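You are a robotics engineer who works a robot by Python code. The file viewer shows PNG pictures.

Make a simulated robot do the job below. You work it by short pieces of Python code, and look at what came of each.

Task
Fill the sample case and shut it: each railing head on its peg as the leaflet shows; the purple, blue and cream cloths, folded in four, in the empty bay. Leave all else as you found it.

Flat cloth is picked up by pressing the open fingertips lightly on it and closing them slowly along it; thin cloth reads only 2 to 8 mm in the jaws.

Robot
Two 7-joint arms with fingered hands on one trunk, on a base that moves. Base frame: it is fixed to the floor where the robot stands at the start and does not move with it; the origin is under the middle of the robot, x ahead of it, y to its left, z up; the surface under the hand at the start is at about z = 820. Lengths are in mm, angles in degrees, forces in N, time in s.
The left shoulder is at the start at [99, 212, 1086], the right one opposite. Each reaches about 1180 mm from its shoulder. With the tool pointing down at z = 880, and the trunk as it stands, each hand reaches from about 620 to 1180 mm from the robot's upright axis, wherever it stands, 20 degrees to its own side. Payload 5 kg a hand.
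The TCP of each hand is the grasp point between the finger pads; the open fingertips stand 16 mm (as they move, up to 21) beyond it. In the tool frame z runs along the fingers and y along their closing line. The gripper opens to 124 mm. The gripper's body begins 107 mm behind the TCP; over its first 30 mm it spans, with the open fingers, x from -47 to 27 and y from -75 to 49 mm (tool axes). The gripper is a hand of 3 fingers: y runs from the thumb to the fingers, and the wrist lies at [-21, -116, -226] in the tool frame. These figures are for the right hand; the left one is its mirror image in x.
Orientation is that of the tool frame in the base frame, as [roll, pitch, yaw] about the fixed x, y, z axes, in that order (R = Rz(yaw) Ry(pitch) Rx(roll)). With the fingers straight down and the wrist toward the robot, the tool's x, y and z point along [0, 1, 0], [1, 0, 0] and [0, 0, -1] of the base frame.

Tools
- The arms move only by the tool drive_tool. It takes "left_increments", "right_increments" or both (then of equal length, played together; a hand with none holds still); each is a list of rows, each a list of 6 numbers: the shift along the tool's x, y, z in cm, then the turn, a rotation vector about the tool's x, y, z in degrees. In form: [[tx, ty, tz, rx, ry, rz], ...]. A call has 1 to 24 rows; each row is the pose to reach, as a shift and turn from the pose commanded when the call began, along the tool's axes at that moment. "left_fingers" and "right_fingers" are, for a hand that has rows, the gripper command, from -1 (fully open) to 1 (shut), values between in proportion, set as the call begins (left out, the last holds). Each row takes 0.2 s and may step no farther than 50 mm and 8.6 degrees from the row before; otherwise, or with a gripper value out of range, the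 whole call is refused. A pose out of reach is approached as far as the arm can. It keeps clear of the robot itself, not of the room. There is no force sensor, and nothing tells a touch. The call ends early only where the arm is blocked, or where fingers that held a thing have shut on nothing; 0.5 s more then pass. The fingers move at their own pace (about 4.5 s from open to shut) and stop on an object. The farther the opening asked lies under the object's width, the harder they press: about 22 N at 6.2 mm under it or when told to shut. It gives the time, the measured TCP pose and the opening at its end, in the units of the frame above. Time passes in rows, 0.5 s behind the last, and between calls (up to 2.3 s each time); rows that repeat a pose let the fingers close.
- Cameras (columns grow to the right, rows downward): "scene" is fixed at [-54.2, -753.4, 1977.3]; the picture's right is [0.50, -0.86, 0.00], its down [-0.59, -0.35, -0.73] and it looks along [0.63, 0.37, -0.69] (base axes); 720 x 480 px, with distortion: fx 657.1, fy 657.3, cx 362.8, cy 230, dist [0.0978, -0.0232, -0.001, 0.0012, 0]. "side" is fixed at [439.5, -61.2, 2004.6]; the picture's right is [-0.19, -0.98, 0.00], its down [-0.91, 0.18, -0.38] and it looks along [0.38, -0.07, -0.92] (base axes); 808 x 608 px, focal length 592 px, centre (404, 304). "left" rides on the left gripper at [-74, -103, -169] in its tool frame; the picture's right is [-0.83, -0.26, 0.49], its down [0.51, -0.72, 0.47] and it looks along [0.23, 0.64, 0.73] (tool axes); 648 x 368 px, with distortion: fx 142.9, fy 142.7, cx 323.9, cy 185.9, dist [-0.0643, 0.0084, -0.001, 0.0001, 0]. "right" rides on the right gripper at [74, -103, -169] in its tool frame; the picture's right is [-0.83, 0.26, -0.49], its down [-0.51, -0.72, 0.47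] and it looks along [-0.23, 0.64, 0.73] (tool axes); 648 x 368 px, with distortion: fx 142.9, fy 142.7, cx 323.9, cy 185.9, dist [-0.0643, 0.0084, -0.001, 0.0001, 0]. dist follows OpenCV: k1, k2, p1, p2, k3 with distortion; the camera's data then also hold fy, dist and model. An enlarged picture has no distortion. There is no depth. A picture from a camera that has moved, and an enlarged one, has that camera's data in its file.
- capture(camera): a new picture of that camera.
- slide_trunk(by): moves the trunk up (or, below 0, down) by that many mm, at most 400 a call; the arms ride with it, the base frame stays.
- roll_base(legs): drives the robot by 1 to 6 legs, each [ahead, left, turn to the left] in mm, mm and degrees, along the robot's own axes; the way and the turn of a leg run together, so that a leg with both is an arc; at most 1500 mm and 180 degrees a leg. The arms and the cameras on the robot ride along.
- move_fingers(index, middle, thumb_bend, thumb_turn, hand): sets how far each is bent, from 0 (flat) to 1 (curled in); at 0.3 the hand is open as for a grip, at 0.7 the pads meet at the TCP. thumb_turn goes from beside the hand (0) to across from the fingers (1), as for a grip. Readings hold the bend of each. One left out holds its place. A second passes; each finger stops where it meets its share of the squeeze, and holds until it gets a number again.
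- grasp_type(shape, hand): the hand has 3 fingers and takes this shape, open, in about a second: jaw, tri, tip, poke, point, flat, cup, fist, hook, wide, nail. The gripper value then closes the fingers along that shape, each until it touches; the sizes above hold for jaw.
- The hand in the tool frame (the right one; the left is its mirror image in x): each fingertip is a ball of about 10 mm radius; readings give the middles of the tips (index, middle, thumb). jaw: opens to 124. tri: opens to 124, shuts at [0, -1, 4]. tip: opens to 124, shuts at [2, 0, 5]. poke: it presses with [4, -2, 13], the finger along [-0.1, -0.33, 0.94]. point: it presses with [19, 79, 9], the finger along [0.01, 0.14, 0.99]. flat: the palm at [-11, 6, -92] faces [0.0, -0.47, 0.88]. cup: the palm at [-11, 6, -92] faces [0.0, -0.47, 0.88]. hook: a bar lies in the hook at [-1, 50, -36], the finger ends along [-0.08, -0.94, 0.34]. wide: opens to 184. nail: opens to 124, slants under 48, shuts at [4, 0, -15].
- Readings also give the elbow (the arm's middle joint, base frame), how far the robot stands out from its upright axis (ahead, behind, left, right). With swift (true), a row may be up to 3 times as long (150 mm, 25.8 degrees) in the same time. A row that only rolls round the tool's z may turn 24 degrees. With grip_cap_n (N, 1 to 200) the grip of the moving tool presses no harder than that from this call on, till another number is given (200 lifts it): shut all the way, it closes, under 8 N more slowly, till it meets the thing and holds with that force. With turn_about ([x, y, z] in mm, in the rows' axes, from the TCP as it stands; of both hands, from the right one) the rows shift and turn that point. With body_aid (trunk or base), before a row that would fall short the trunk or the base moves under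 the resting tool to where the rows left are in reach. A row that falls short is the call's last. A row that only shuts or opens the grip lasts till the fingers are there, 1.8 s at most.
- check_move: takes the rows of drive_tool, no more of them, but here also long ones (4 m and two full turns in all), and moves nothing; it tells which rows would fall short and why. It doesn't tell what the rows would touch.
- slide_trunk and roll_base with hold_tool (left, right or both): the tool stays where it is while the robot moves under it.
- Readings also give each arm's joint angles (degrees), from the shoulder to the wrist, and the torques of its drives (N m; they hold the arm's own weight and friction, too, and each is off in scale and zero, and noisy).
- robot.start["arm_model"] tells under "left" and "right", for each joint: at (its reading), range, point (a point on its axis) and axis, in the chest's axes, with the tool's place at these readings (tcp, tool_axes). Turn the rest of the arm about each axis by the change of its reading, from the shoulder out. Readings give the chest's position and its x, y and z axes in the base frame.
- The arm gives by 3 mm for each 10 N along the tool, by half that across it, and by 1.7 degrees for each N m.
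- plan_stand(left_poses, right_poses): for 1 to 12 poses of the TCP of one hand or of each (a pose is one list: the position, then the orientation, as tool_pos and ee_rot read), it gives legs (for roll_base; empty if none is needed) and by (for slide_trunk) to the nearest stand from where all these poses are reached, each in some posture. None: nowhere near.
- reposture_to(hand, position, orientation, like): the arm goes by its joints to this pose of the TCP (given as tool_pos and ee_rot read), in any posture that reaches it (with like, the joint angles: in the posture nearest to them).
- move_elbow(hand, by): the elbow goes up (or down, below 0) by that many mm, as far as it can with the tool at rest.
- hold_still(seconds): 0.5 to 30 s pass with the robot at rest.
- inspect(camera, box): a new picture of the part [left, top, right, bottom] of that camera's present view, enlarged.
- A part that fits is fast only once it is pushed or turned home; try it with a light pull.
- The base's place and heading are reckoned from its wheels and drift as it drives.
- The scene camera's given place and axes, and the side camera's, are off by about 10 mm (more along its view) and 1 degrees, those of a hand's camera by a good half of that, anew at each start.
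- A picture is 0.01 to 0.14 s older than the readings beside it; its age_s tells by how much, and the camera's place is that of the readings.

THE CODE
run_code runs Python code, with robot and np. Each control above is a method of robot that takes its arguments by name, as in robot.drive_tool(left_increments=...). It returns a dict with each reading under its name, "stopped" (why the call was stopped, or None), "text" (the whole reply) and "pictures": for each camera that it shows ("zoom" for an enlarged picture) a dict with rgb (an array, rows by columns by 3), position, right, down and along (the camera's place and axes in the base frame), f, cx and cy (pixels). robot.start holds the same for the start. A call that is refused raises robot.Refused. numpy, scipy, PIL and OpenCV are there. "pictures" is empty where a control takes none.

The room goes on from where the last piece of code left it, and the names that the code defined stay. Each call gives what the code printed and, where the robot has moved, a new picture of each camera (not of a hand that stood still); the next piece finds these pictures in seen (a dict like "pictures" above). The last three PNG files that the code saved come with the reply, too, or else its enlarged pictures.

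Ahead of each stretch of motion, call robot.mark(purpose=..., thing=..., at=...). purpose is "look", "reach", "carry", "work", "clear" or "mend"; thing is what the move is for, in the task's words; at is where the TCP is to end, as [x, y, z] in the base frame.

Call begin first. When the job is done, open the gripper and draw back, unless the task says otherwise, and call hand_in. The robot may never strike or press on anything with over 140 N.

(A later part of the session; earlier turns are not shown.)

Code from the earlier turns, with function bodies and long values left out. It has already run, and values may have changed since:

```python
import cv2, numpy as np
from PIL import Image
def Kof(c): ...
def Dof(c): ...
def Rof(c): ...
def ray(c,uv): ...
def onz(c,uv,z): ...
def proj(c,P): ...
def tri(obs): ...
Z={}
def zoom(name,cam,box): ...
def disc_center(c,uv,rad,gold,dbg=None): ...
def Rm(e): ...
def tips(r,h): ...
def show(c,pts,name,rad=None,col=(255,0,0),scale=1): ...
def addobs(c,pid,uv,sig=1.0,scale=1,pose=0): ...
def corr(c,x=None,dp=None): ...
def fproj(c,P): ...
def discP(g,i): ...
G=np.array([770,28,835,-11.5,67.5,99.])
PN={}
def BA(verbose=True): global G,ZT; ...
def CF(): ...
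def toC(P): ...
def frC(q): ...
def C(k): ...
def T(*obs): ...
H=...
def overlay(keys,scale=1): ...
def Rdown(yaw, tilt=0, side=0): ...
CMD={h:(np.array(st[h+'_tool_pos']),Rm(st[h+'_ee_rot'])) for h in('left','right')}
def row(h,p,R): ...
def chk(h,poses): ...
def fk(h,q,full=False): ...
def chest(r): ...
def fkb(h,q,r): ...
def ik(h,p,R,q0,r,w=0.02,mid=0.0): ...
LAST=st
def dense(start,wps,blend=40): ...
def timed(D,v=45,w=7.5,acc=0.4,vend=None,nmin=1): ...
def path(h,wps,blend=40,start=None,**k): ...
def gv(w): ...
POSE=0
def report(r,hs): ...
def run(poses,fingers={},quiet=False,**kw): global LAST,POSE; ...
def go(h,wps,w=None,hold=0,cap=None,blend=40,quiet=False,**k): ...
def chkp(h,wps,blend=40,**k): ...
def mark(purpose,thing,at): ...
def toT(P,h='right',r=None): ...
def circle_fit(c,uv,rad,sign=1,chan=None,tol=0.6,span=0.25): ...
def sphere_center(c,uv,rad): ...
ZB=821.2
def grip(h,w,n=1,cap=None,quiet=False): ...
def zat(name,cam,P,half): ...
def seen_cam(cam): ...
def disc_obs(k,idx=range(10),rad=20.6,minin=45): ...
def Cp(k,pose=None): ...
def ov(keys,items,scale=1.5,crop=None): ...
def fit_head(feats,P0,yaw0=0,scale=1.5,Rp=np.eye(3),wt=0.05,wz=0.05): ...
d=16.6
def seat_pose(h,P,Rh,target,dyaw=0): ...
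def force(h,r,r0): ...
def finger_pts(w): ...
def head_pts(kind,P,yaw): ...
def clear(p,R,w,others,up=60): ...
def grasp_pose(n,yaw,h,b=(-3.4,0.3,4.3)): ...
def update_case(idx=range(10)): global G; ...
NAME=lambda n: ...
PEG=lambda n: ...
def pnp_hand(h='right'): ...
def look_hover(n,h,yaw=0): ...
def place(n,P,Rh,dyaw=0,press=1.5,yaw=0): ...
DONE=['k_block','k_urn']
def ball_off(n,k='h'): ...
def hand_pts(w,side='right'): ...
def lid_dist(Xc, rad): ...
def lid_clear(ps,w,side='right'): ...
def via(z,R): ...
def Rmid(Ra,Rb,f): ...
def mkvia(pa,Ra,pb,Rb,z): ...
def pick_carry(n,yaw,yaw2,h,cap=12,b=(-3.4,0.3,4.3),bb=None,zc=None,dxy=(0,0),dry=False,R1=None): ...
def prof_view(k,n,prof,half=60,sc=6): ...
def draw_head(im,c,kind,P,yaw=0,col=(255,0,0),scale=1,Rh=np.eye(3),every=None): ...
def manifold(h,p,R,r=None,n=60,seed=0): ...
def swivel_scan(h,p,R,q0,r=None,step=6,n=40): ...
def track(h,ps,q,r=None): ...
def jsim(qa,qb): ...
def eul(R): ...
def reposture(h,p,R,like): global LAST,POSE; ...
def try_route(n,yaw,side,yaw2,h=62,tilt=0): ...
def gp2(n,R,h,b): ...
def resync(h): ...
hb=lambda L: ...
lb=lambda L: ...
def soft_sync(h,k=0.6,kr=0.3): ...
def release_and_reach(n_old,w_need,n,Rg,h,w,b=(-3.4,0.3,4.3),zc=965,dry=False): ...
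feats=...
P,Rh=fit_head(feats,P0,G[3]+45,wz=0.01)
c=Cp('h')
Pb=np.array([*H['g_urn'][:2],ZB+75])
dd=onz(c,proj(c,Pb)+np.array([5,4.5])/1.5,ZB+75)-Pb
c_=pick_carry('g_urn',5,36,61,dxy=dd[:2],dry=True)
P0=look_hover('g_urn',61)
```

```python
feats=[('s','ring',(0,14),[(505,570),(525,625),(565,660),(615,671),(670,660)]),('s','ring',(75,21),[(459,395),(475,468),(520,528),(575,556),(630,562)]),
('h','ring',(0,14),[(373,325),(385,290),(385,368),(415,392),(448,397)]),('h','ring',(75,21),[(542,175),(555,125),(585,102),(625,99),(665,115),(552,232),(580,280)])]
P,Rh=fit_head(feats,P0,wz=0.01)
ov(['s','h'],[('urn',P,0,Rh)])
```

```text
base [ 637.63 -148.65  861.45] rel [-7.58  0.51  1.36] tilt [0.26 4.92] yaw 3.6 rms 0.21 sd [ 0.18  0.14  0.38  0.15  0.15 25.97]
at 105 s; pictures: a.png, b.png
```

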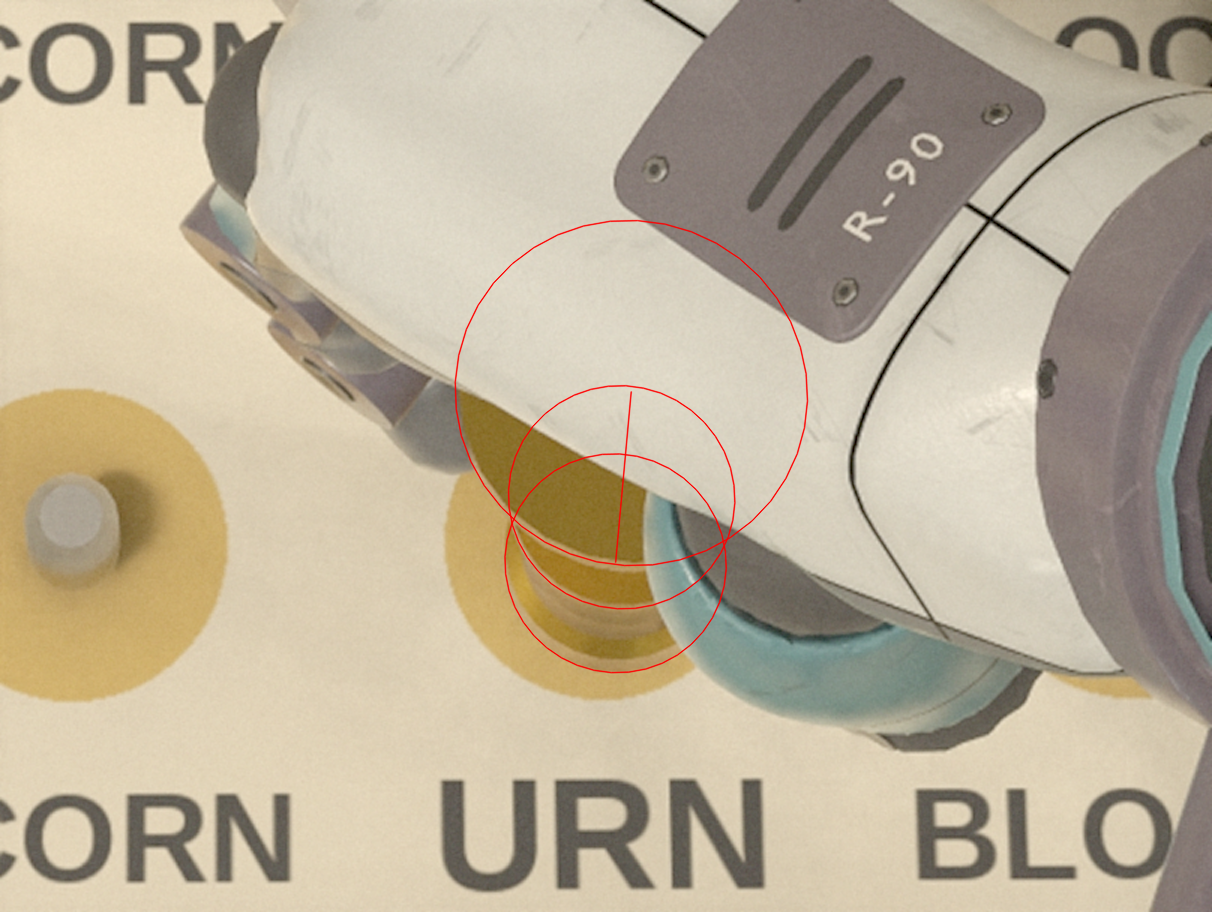

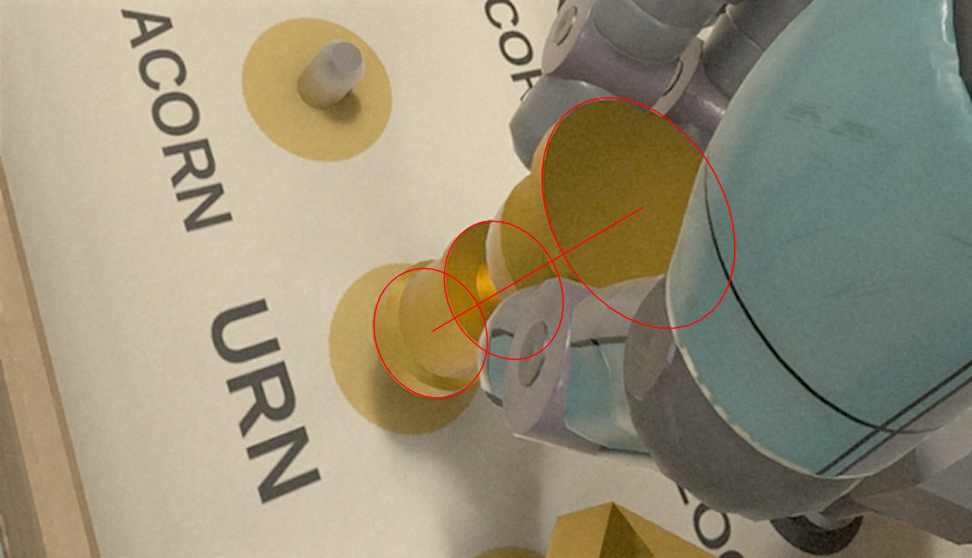

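```python
def place(n,P,Rh,dyaw=0,press=2,yaw=0):
    r0=LAST;i=PEG(n);print('in-hand base',toT(P-PN['right',POSE][:3]));pn=PN['right',POSE]
    ps,Rs=seat_pose('right',P,Rh,discP(G,i),dyaw)
    mark('carry',NAME(n),ps)
    z0=max(22,min(26,P[2]-G[2]-2))
    a=path('right',[(ps+[0,0,z0],Rs)],v=8,w=4,acc=0.9);b=path('right',[(ps+[0,0,-press],Rs)],start=a[-1],v=8,acc=0.8)
    r=run({'right':a+b});print('force',force('right',r,r0))
    PN['right',POSE]=pn;Pq=discP(G,i)+[0,0,25];zat('s','side',Pq,30);zat('h','right',Pq,33)
    ov(['h'],[(n[2:],discP(G,i),yaw)],1.5);return r
r=place('g_urn',P,Rh)
```

```text
in-hand base [ 1.35 -5.67 63.6 ]
t 106.6 stopped None
  right [ 647.6 -149.   898.8] err [0.39 0.51 2.77] [-0.15 -0.16  0.37] w 19.9 q [-32.6, 117.5, 70.0, 130.7, 68.7, -50.7, 40.4] tips [[9.4, 16.1, 4.6], [-14.8, 13.1, 4.3], [0.6, -25.2, 3.5]]
force [3.1  1.96 3.3 ]
at 107 s; pictures: scene, right, side, a.png
```

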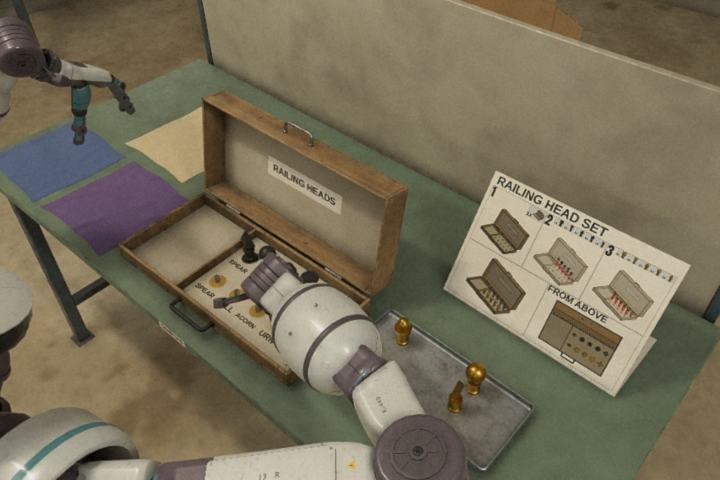

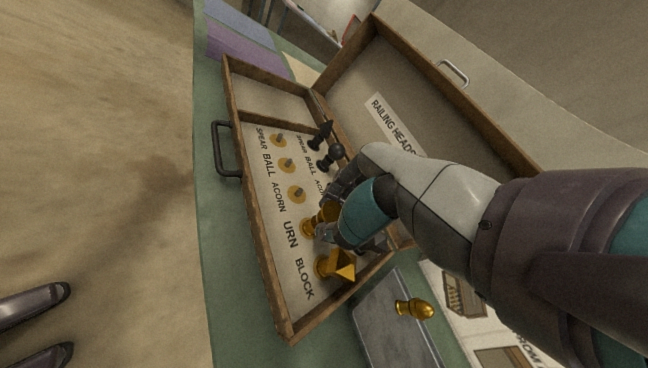

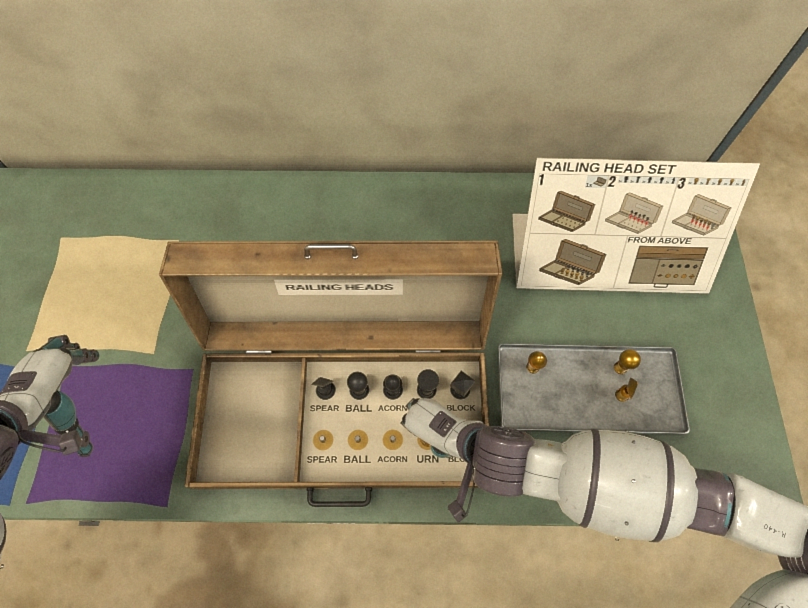

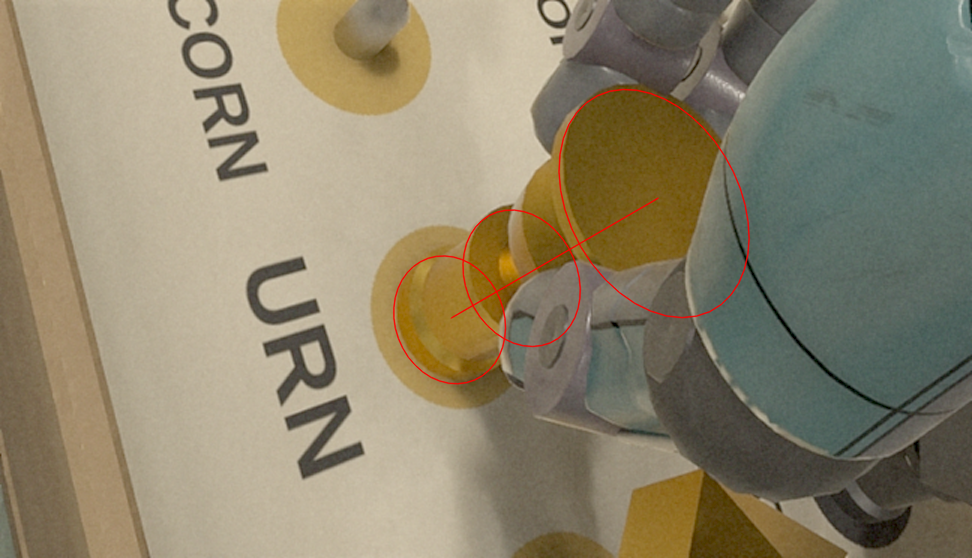

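```python
DONE.append('g_urn');OFFT=np.array([-0.7,1.8,0.3])
p0,R0=CMD['right'];mark('clear',NAME('g_urn'),p0+[0,0,65])
grip('right',53,quiet=True)
Rg=Rdown(15);pg=gp2('g_acorn',Rg,56,(-3.4,-0.5,4.3));zc=962
wp=[(np.array([p0[0],p0[1],zc]),R0,22)]+mkvia(p0,R0,pg,Rg,zc)+[(np.array([pg[0],pg[1],zc]),Rg,25),(pg+[0,0,40],Rg)]
lc=lid_clear(path('right',wp),53);print(lc);assert lc>18
mark('reach',NAME('g_acorn'),pg)
r=go('right',wp);soft_sync('right')
def look_tray(n,n_old):
    zat('h','right',[*H[n][:2],870],40);zat('c','scene',discP(G,PEG(n_old))+[0,0,30],50)
    PN['right',POSE]=np.r_[OFFT,0,0,0];update_case()
    ov(['h','c'],[(n_old[2:],discP(G,PEG(n_old)),G[3]+(45 if 'block' in n_old else 0))]+[(m[2:],[*H[m][:2],ZB],H[m][2]) for m in H if m not in DONE],1.5)
look_tray('g_acorn','g_urn')
```

```text
40.0
t 110.9 stopped None
  right [ 752.5 -396.7  921.5] err [-0.37 -0.37  0.3 ] [-0.05  0.19  0.1 ] w 53.4 q [-29.6, 106.7, 68.9, 108.0, 83.8, -55.3, 22.5] tips [[8.1, 35.1, 4.5], [-15.2, 36.7, 4.9], [-0.1, -37.9, 4.8]]
case [0, 1, 2, 3, 4, 5, 6, 7, 8, 9] moved [ 0.   -0.   -0.01] rms 0.05
at 111 s; pictures: scene, right, side, a.png, b.png
```

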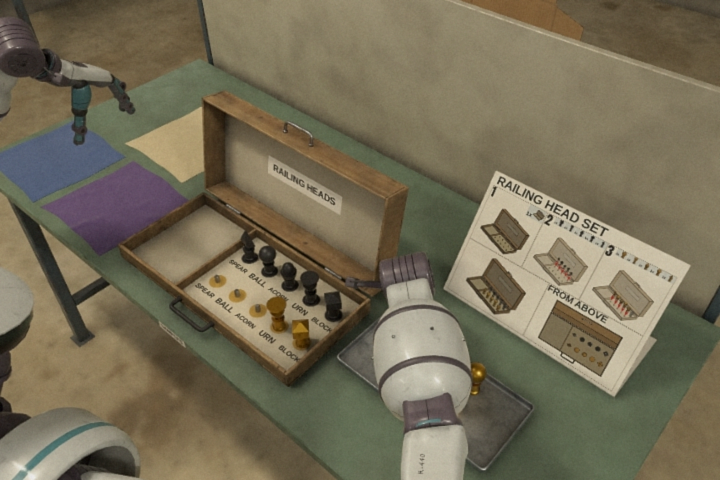

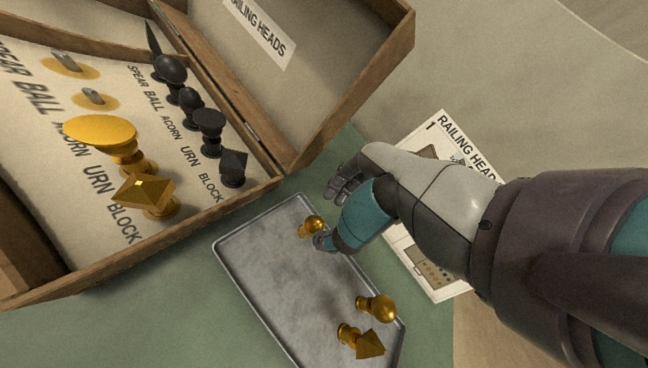

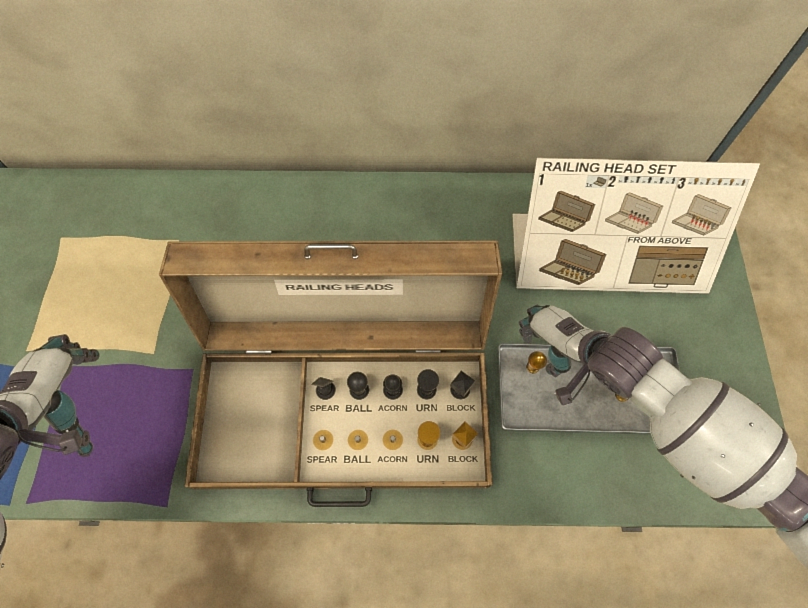

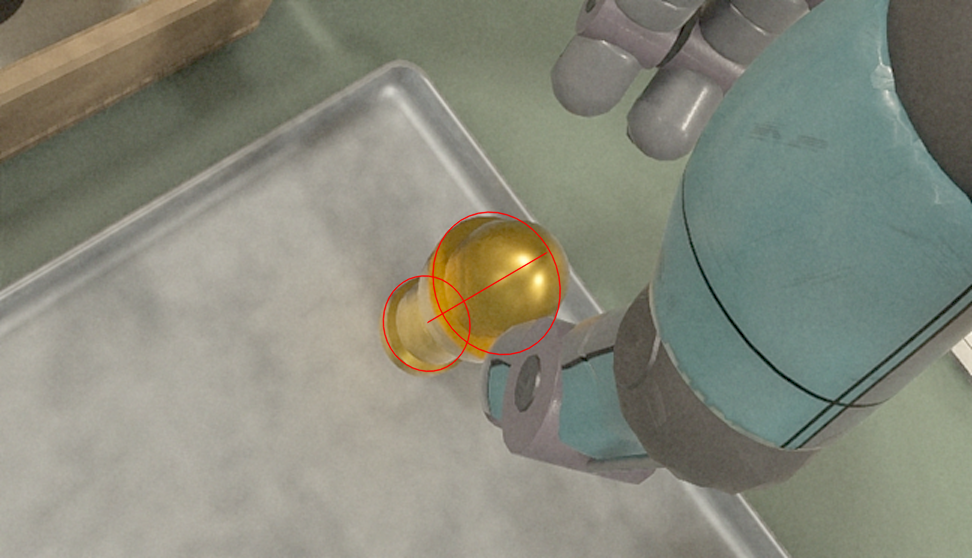

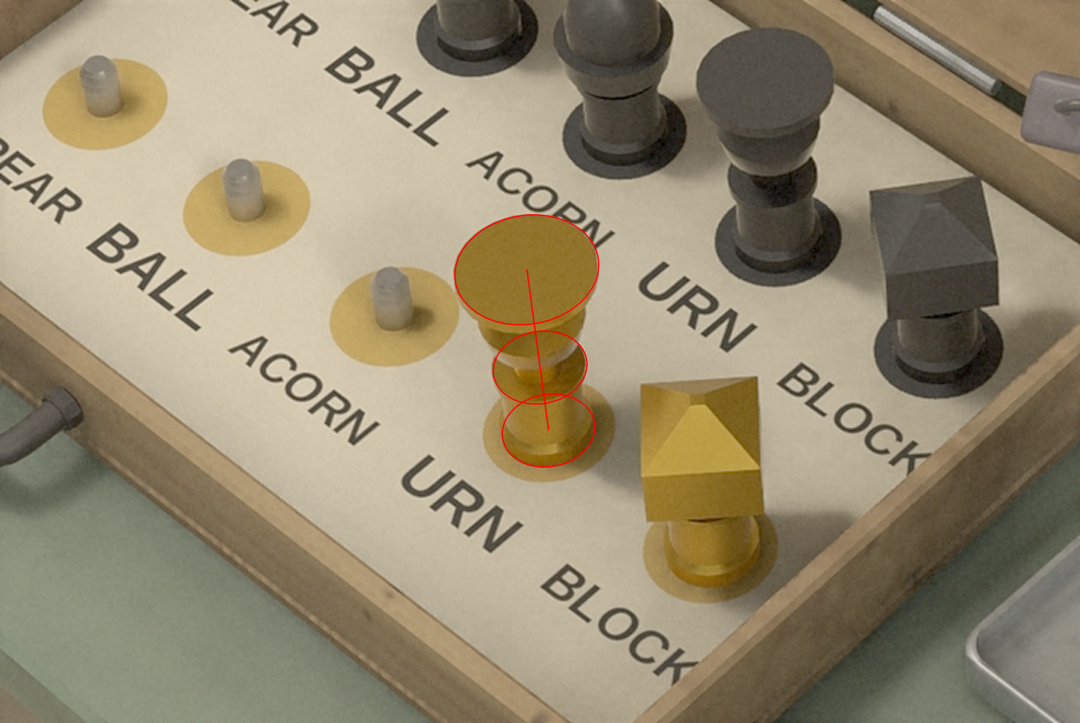

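```python
c=Cp('h');Pb=np.array([*H['g_acorn'][:2],ZB+47]);dd=onz(c,proj(c,Pb)+np.array([-2,4])/1.5,ZB+47)-Pb;print(dd)
OFFP=np.array([-2.3,3.0,0.0]);kw=dict(cap=10,b=(-3.4,-0.8,4.3),bb=(-2.8,-1.5,62.3),dxy=dd[:2])
c_=pick_carry('g_acorn',15,38,56,dry=True,**kw);assert 'every row' in c_['text']
r=pick_carry('g_acorn',15,38,56,**kw);soft_sync('right')
P0=look_hover('g_acorn',56)
```

```text
[-1.28 -0.18  0.  ]
lid 50.5 14
15 rows: every row is in reach
lid 50.5 14
t 114.0 stopped None
  right [ 752.  -396.1  882.5] err [0.12 0.33 1.3 ] [-0.15  0.17 -0.  ] w 23.7 q [-31.5, 106.6, 66.4, 108.6, 80.9, -51.5, 24.1] tips [[8.5, 18.4, 5.1], [-14.7, 18.6, 3.7], [-0.3, -25.1, 2.8]]
t 115.2 stopped stopped in row 5 (right hand): the held thing left the tool; the commanded pose is now the measured one
  right [ 738.2 -374.9 1004.2] err [  78.32 -293.02   81.81] [ -0.09  -0.27 -21.6 ] w 8.8 q [-23.9, 107.7, 72.2, 109.0, 88.6, -62.5, 22.0] tips [[8.2, 10.4, 4.7], [-14.4, 11.1, 3.8], [0.2, -15.7, 3.1]]
t: 115.2
left_tool_pos: [750.4, 372.8, 1126.5]
left_ee_rot: [179.9, 0.0, 90.2]
left_grip_width: 123.8
left_shape: jaw
left_bend: [0.3, 0.3, 0.3, 0.97]
left_fingertips: [[-9.1, 70.9, 3.8], [16.2, 72.2, 5.2], [-0.7, -71.8, 2.0]]
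left_joint angles: [120.2, 60.2, -47.4, 103.8, 71.3, -98.0, 34.7]
left_joint torques: [24.57, 1.97, 16.65, -2.4, -0.35, 1.36, -0.12]
left_elbow: [360.8, 613.9, 1081.9]
right_tool_pos: [738.2, -374.9, 1004.2]
right_ee_rot: [179.8, 0.2, 106.4]
right_grip_width: 8.8
right_shape: jaw
right_bend: [0.69, 0.69, 0.66, 1.0]
right_fingertips: [[8.2, 10.4, 4.7], [-14.4, 11.1, 3.8], [0.2, -15.7, 3.1]]
right_joint angles: [-23.9, 107.7, 72.2, 109.0, 88.6, -62.5, 22.0]
right_joint t
Traceback (most recent call last):
  File "code67", line 5, in <module>
    r=pick_carry('g_acorn',15,38,56,**kw);soft_sync('right')
  File "code40", line 36, in pick_carry
    return go('right',wp)
  File "code15", line 59, in go
    return run({h:ps},{h:None if w is None else gv(w)},quiet,**({} if cap is None else dict(grip_cap_n=cap)))
  File "code15", line 54, in run
    raise RuntimeError('stopped: '+str(r['stopped']))
RuntimeError: stopped: stopped in row 5 (right hand): the held thing left the tool; the commanded pose is now the measured one
at 115 s; pictures: scene, right, side
```

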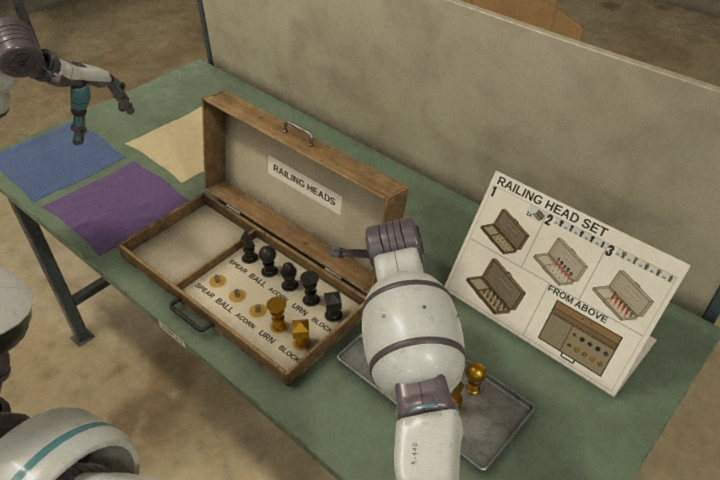

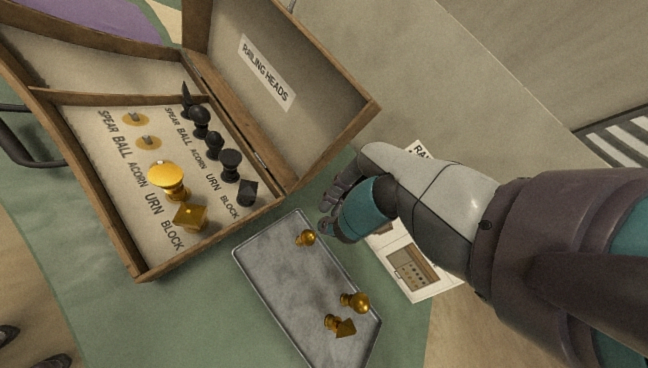

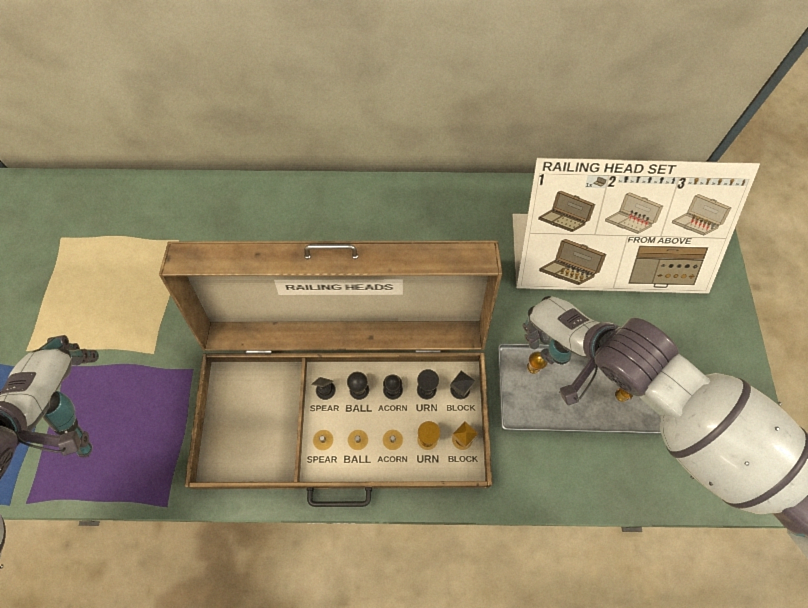

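```python
resync('right');zat('s','side',[*H['g_acorn'][:2],850],30);zat('h','right',[*H['g_acorn'][:2],850],25);PN['right',POSE]=np.r_[OFFT,0,0,0]
ov(['s','h'],[('acorn',[*H['g_acorn'][:2],ZB],0)])
placed=lambda:{m:head_pts(m[2:],discP(G,PEG(m)),G[3]+(45 if 'block' in m else 0)) for m in DONE}
for y in (0,10,20,30,38):
    R=Rdown(y);print(y,clear(discP(G,7)+[0,0,31]-R@[-3.4,-1,4.3],R,47,placed()))
```

```text
0 (20.8, 'k_acorn')
10 (21.2, 'k_acorn')
20 (24.3, 'k_acorn')
30 (19.6, 'g_urn')
38 (13.5, 'g_urn')
at 115 s; pictures: a.png, b.png
```

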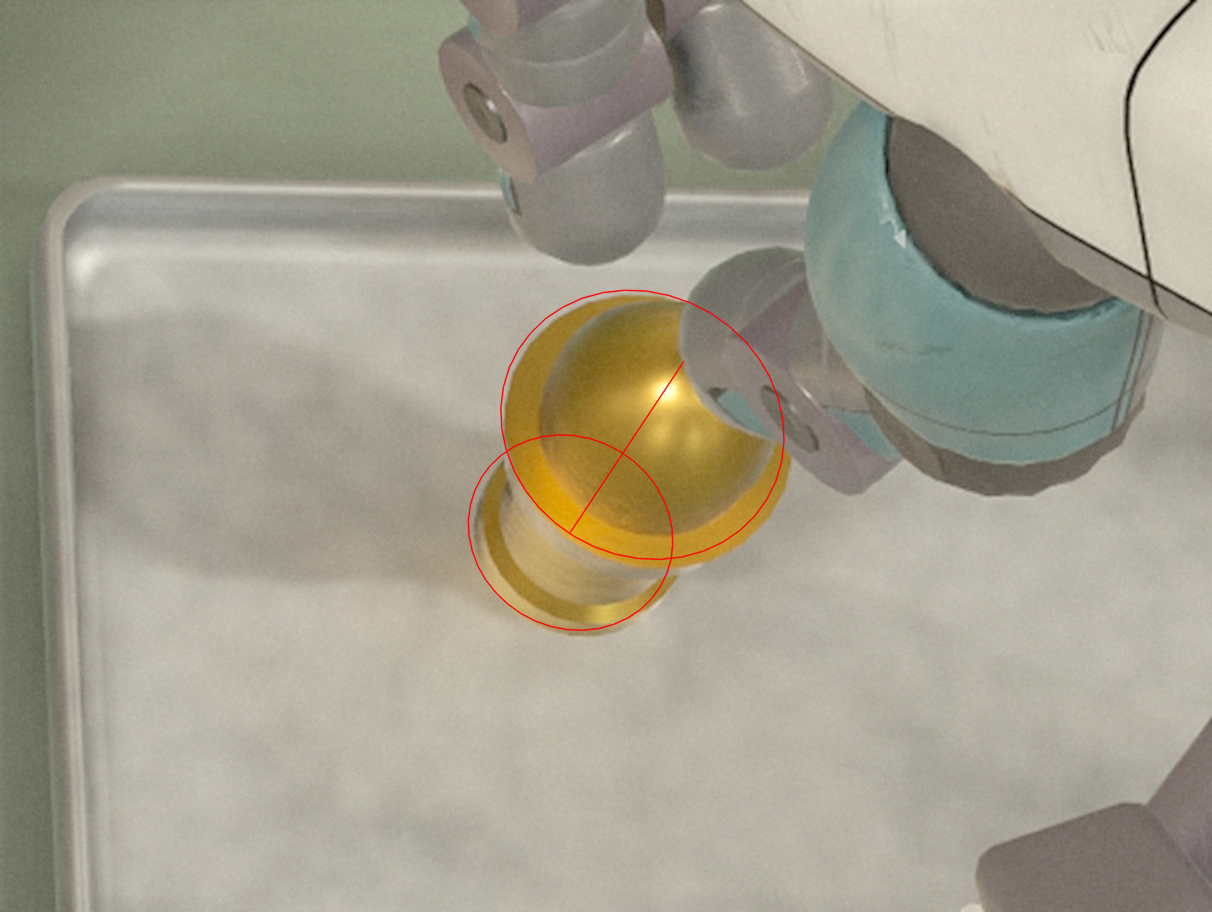

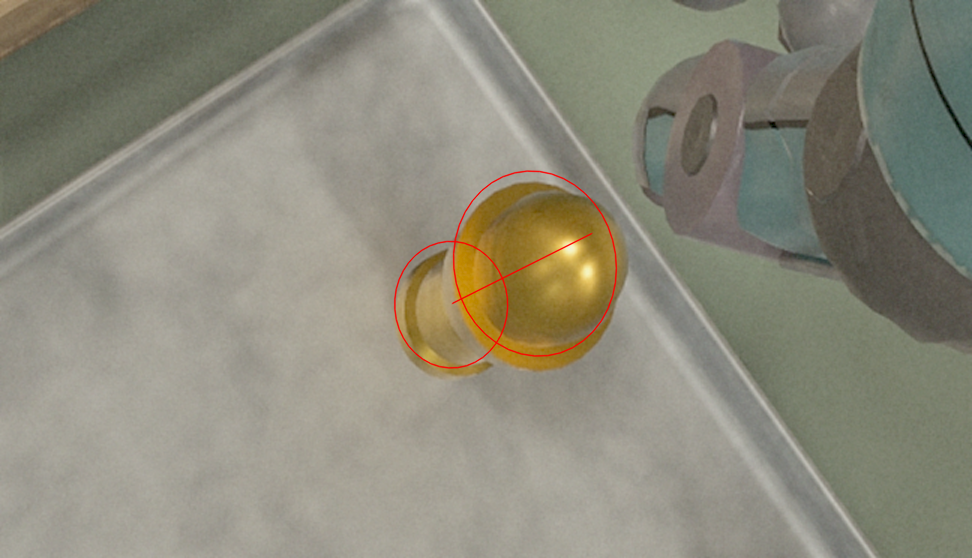

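```python
c=Cp('h');Pb=np.array([*H['g_acorn'][:2],ZB+47.5]);dd=onz(c,proj(c,Pb)+np.array([1,12])/1.5,ZB+47.5)-Pb;print(dd)
b=(-3.4,-1.0,4.3);pg,Rg=grasp_pose('g_acorn',15,31,b);pg=pg+[dd[0],dd[1],0]
mark('mend',NAME('g_acorn'),pg)
a=path('right',[(pg+[0,0,100],Rg),(pg+[0,0,60],Rg)],v=14,acc=0.5,vend=3)
bb_=path('right',[(pg,Rg)],start=a[-1],v=18,acc=3,vend=0.5);print(len(a),len(bb_))
r=run({'right':a+bb_},{'right':gv(50)})
kw=dict(cap=12,b=b,dxy=dd[:2])
c_=pick_carry('g_acorn',15,30,31,dry=True,**kw);assert 'every row' in c_['text']
r=pick_carry('g_acorn',15,30,31,**kw);soft_sync('right')
P0=look_hover('g_acorn',31)
```

```text
[-1.79 -1.6   0.  ]
8 5
t 118.3 stopped None
  right [ 752.1 -398.4  855.1] err [ 0.54 -0.6  -1.1 ] [-0.03  0.1  -0.2 ] w 47.5 q [-33.6, 106.4, 65.4, 108.6, 78.9, -48.9, 25.0] tips [[9.5, 34.0, 4.8], [-15.1, 34.5, 5.5], [-0.6, -35.0, 4.2]]
lid 47.5 14
15 rows: every row is in reach
lid 47.5 14
t 120.4 stopped None
  right [ 752.  -398.5  855.2] err [ 0.44 -0.7  -1.  ] [ 0.  -0.  -0.2] w 18.6 q [-33.6, 106.4, 65.5, 108.6, 78.9, -48.9, 25.1] tips [[9.2, 16.0, 4.9], [-16.1, 15.6, 5.2], [0.0, -24.1, 3.4]]
t 123.7 stopped None
  right [659.6 -81.7 894.9] err [ 0.27  0.02 -0.49] [0.07 0.27 0.  ] w 16.5 q [-32.3, 128.7, 70.2, 127.0, 69.4, -54.8, 54.6] tips [[9.2, 16.0, 4.9], [-14.8, 15.1, 5.0], [0.5, -23.2, 4.5]]
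case [0, 1, 2, 3, 4, 5, 6] moved [0.01 0.01 0.02] rms 0.09
pnp [0, 4, 5, 6, 7, 8] [-2.81  2.93  0.25  0.05  0.06  0.2 ] rms 0.18
at 124 s; pictures: scene, right, side, a.png, b.png
```

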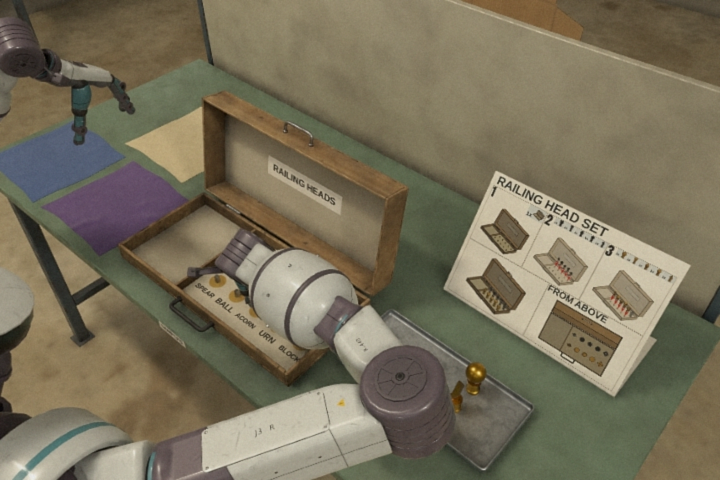

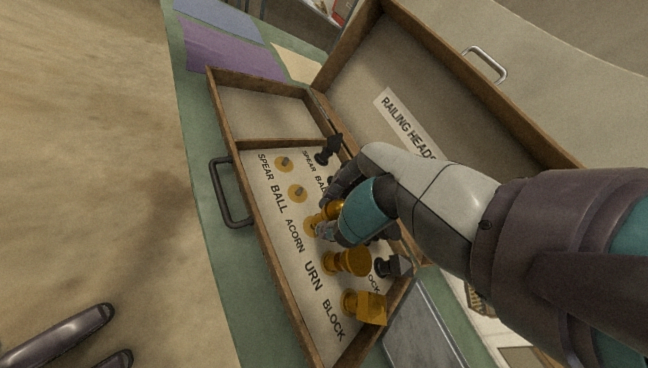

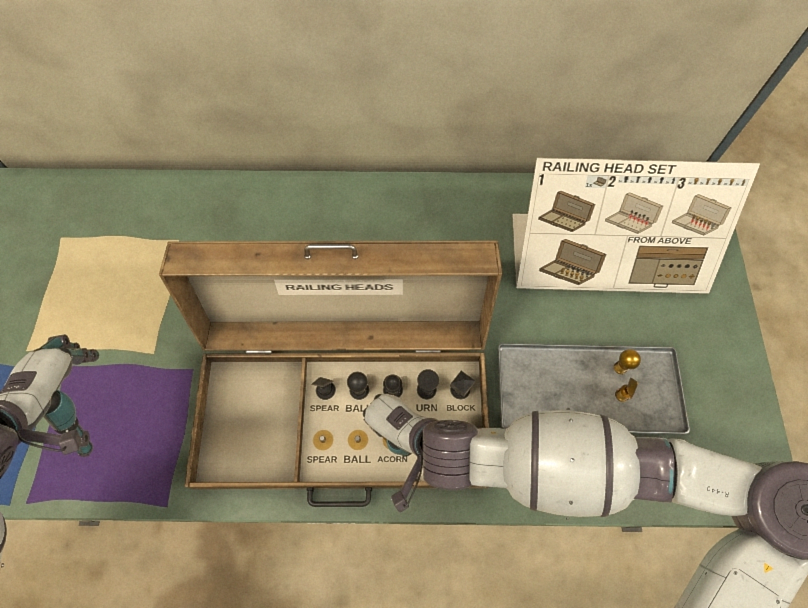

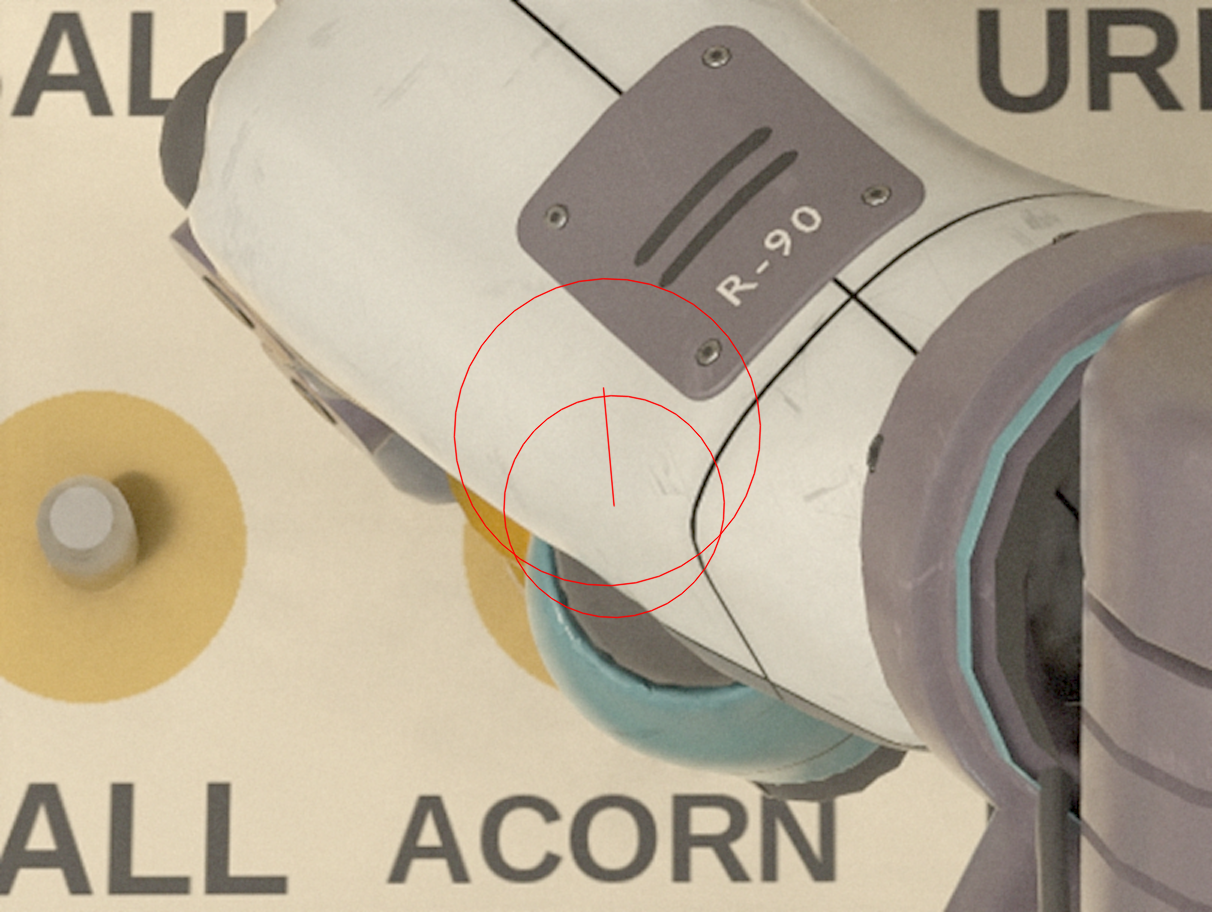

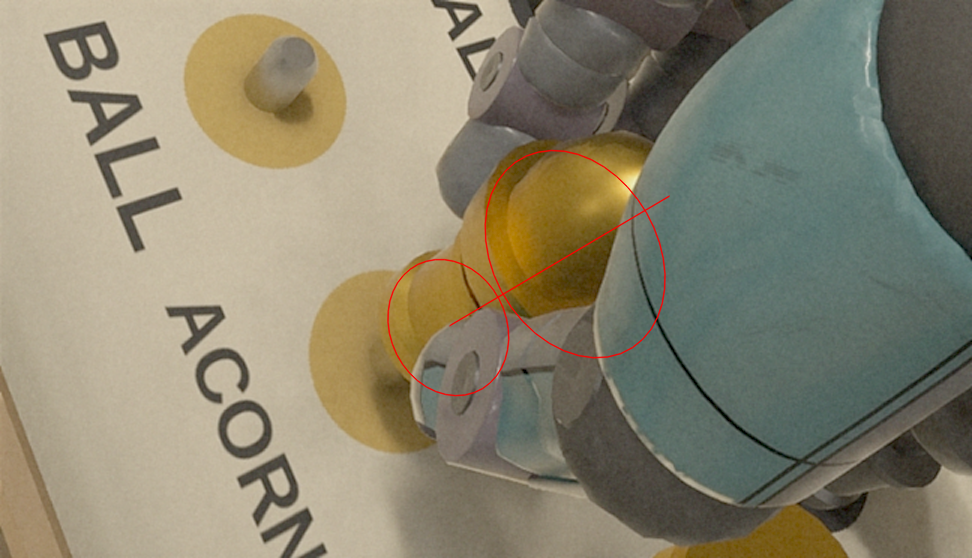

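```python
def left_view(P0,half=38,idx=range(10)):
    zat('l','left',P0+[0,0,20],half);D=disc_obs('l',idx,rad=20,minin=25);print({i:v[1] for i,v in D.items()})
    base=PN['left',0].copy()
    if D:
        c0=corr(Z['l'],None,base);sh=np.mean([onz(c0,v[0],G[2])-discP(G,i) for i,v in D.items()],0);base[:3]-=sh
    PN['left',POSE]=base
left_view(P0);ov(['l'],[('acorn',P0,0)],2)
Image.fromarray((255*(cv2.resize(Z['h']['rgb'],None,fx=3,fy=3,interpolation=cv2.INTER_CUBIC)/255.)**0.7).astype(np.uint8)[200:920,600:1400]).save('b.png')
```

```text
{2: array([ 1.68, -0.05]), 6: array([1.59, 0.31]), 7: array([1.55, 0.25])}
at 124 s; pictures: a.png, b.png
```

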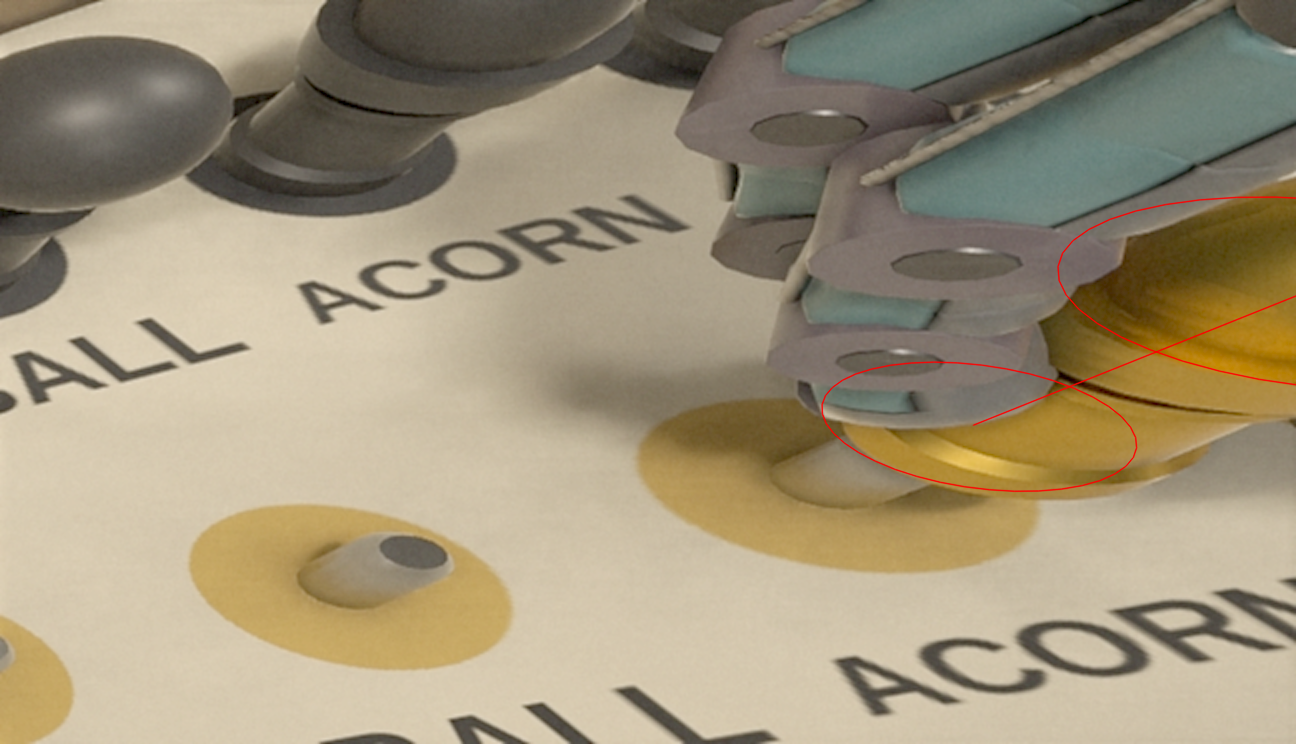

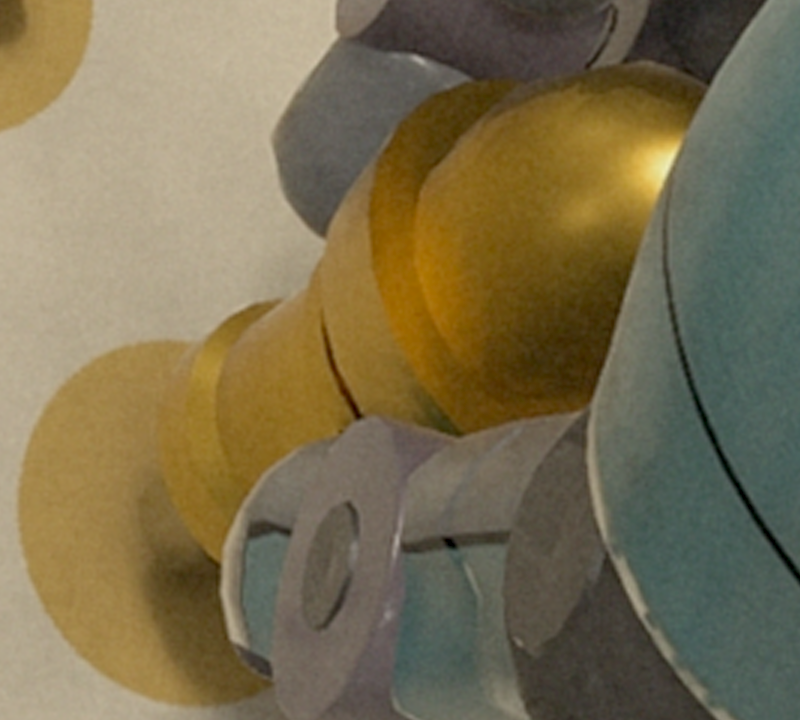

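```python
hb=lambda L:[((x+600)/2,(y+200)/2) for x,y in L]
feats=[('h','ring',(0,14),hb([(158,430),(172,370),(175,500),(215,555)])),('h','ring',(47.5,18.7),hb([(371,215),(385,150),(430,97),(490,80),(385,310),(420,385),(455,430)])),
('h','ring',(30,14),hb([(323,320),(340,380),(358,413)])),
('l','ring',(0,14),lb([(841,430),(880,462),(950,487),(1050,499),(1120,492)])),('l','ring',(30,14),lb([(1060,378),(1150,402),(1250,414)])),
('s','ring',(47.5,18.7),[(448,480),(480,530),(520,565)])]
P,Rh=fit_head(feats,P0,wz=0.01)
fit_head([f for f in feats if f[0]!='l'],P0,wz=0.01);fit_head([f for f in feats if f[0]!='s'],P0,wz=0.01)
ov(['l','h'],[('acorn',P,0,Rh)])
```

```text
base [655.84 -79.96 862.76] rel [-2.33  2.09  2.66] tilt [0.75 2.26] yaw -2.2 rms 0.52 sd [ 0.14  0.25  0.2   0.31  0.24 24.86]
base [656.15 -80.48 861.65] rel [-2.03  1.58  1.56] tilt [-0.14  2.74] yaw -22.1 rms 0.49 sd [ 0.43  0.33  0.63  0.43  0.32 27.76]
base [655.83 -79.85 862.9 ] rel [-2.34  2.21  2.81] tilt [0.79 2.12] yaw 0.6 rms 0.54 sd [ 0.14  0.25  0.22  0.31  0.25 26.72]
at 124 s; pictures: a.png, b.png
```

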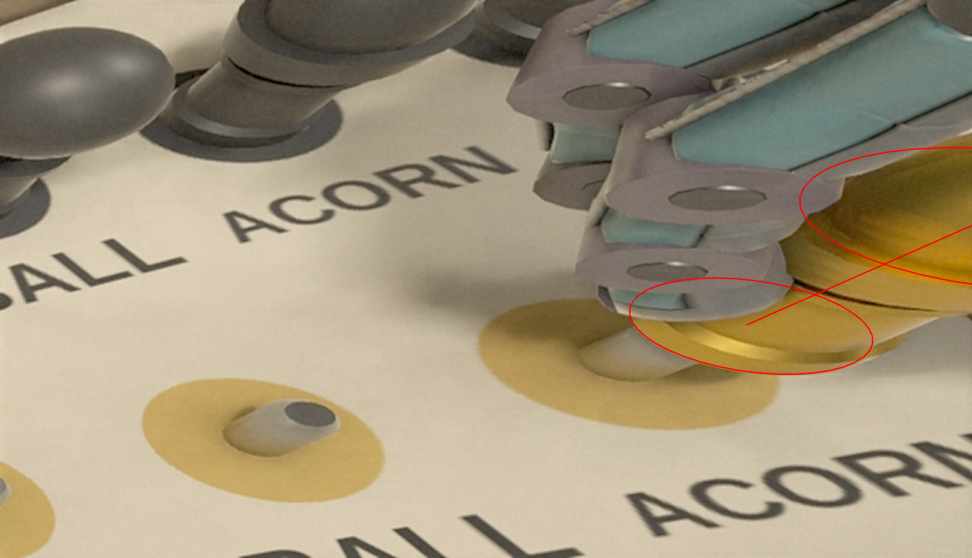

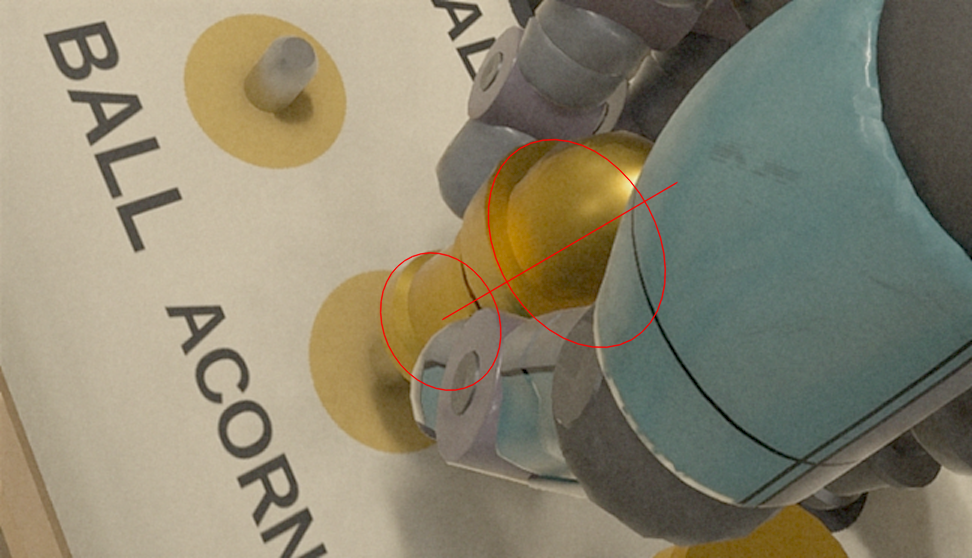

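```python
r=place('g_acorn',P+[0.1,-0.2,-0.3],Rh)
```

```text
in-hand base [-0.9  -1.32 32.7 ]
t 125.5 stopped None
  right [660.7 -83.7 866.7] err [ 0.26 -0.53  1.83] [ 0.25 -0.18 -0.07] w 16.4 q [-34.4, 128.7, 68.3, 128.4, 61.5, -53.9, 58.4] tips [[9.2, 15.9, 5.1], [-14.8, 15.1, 5.0], [0.5, -23.2, 4.5]]
force [1.02 2.21 3.25]
at 125 s; pictures: scene, right, side, a.png
```

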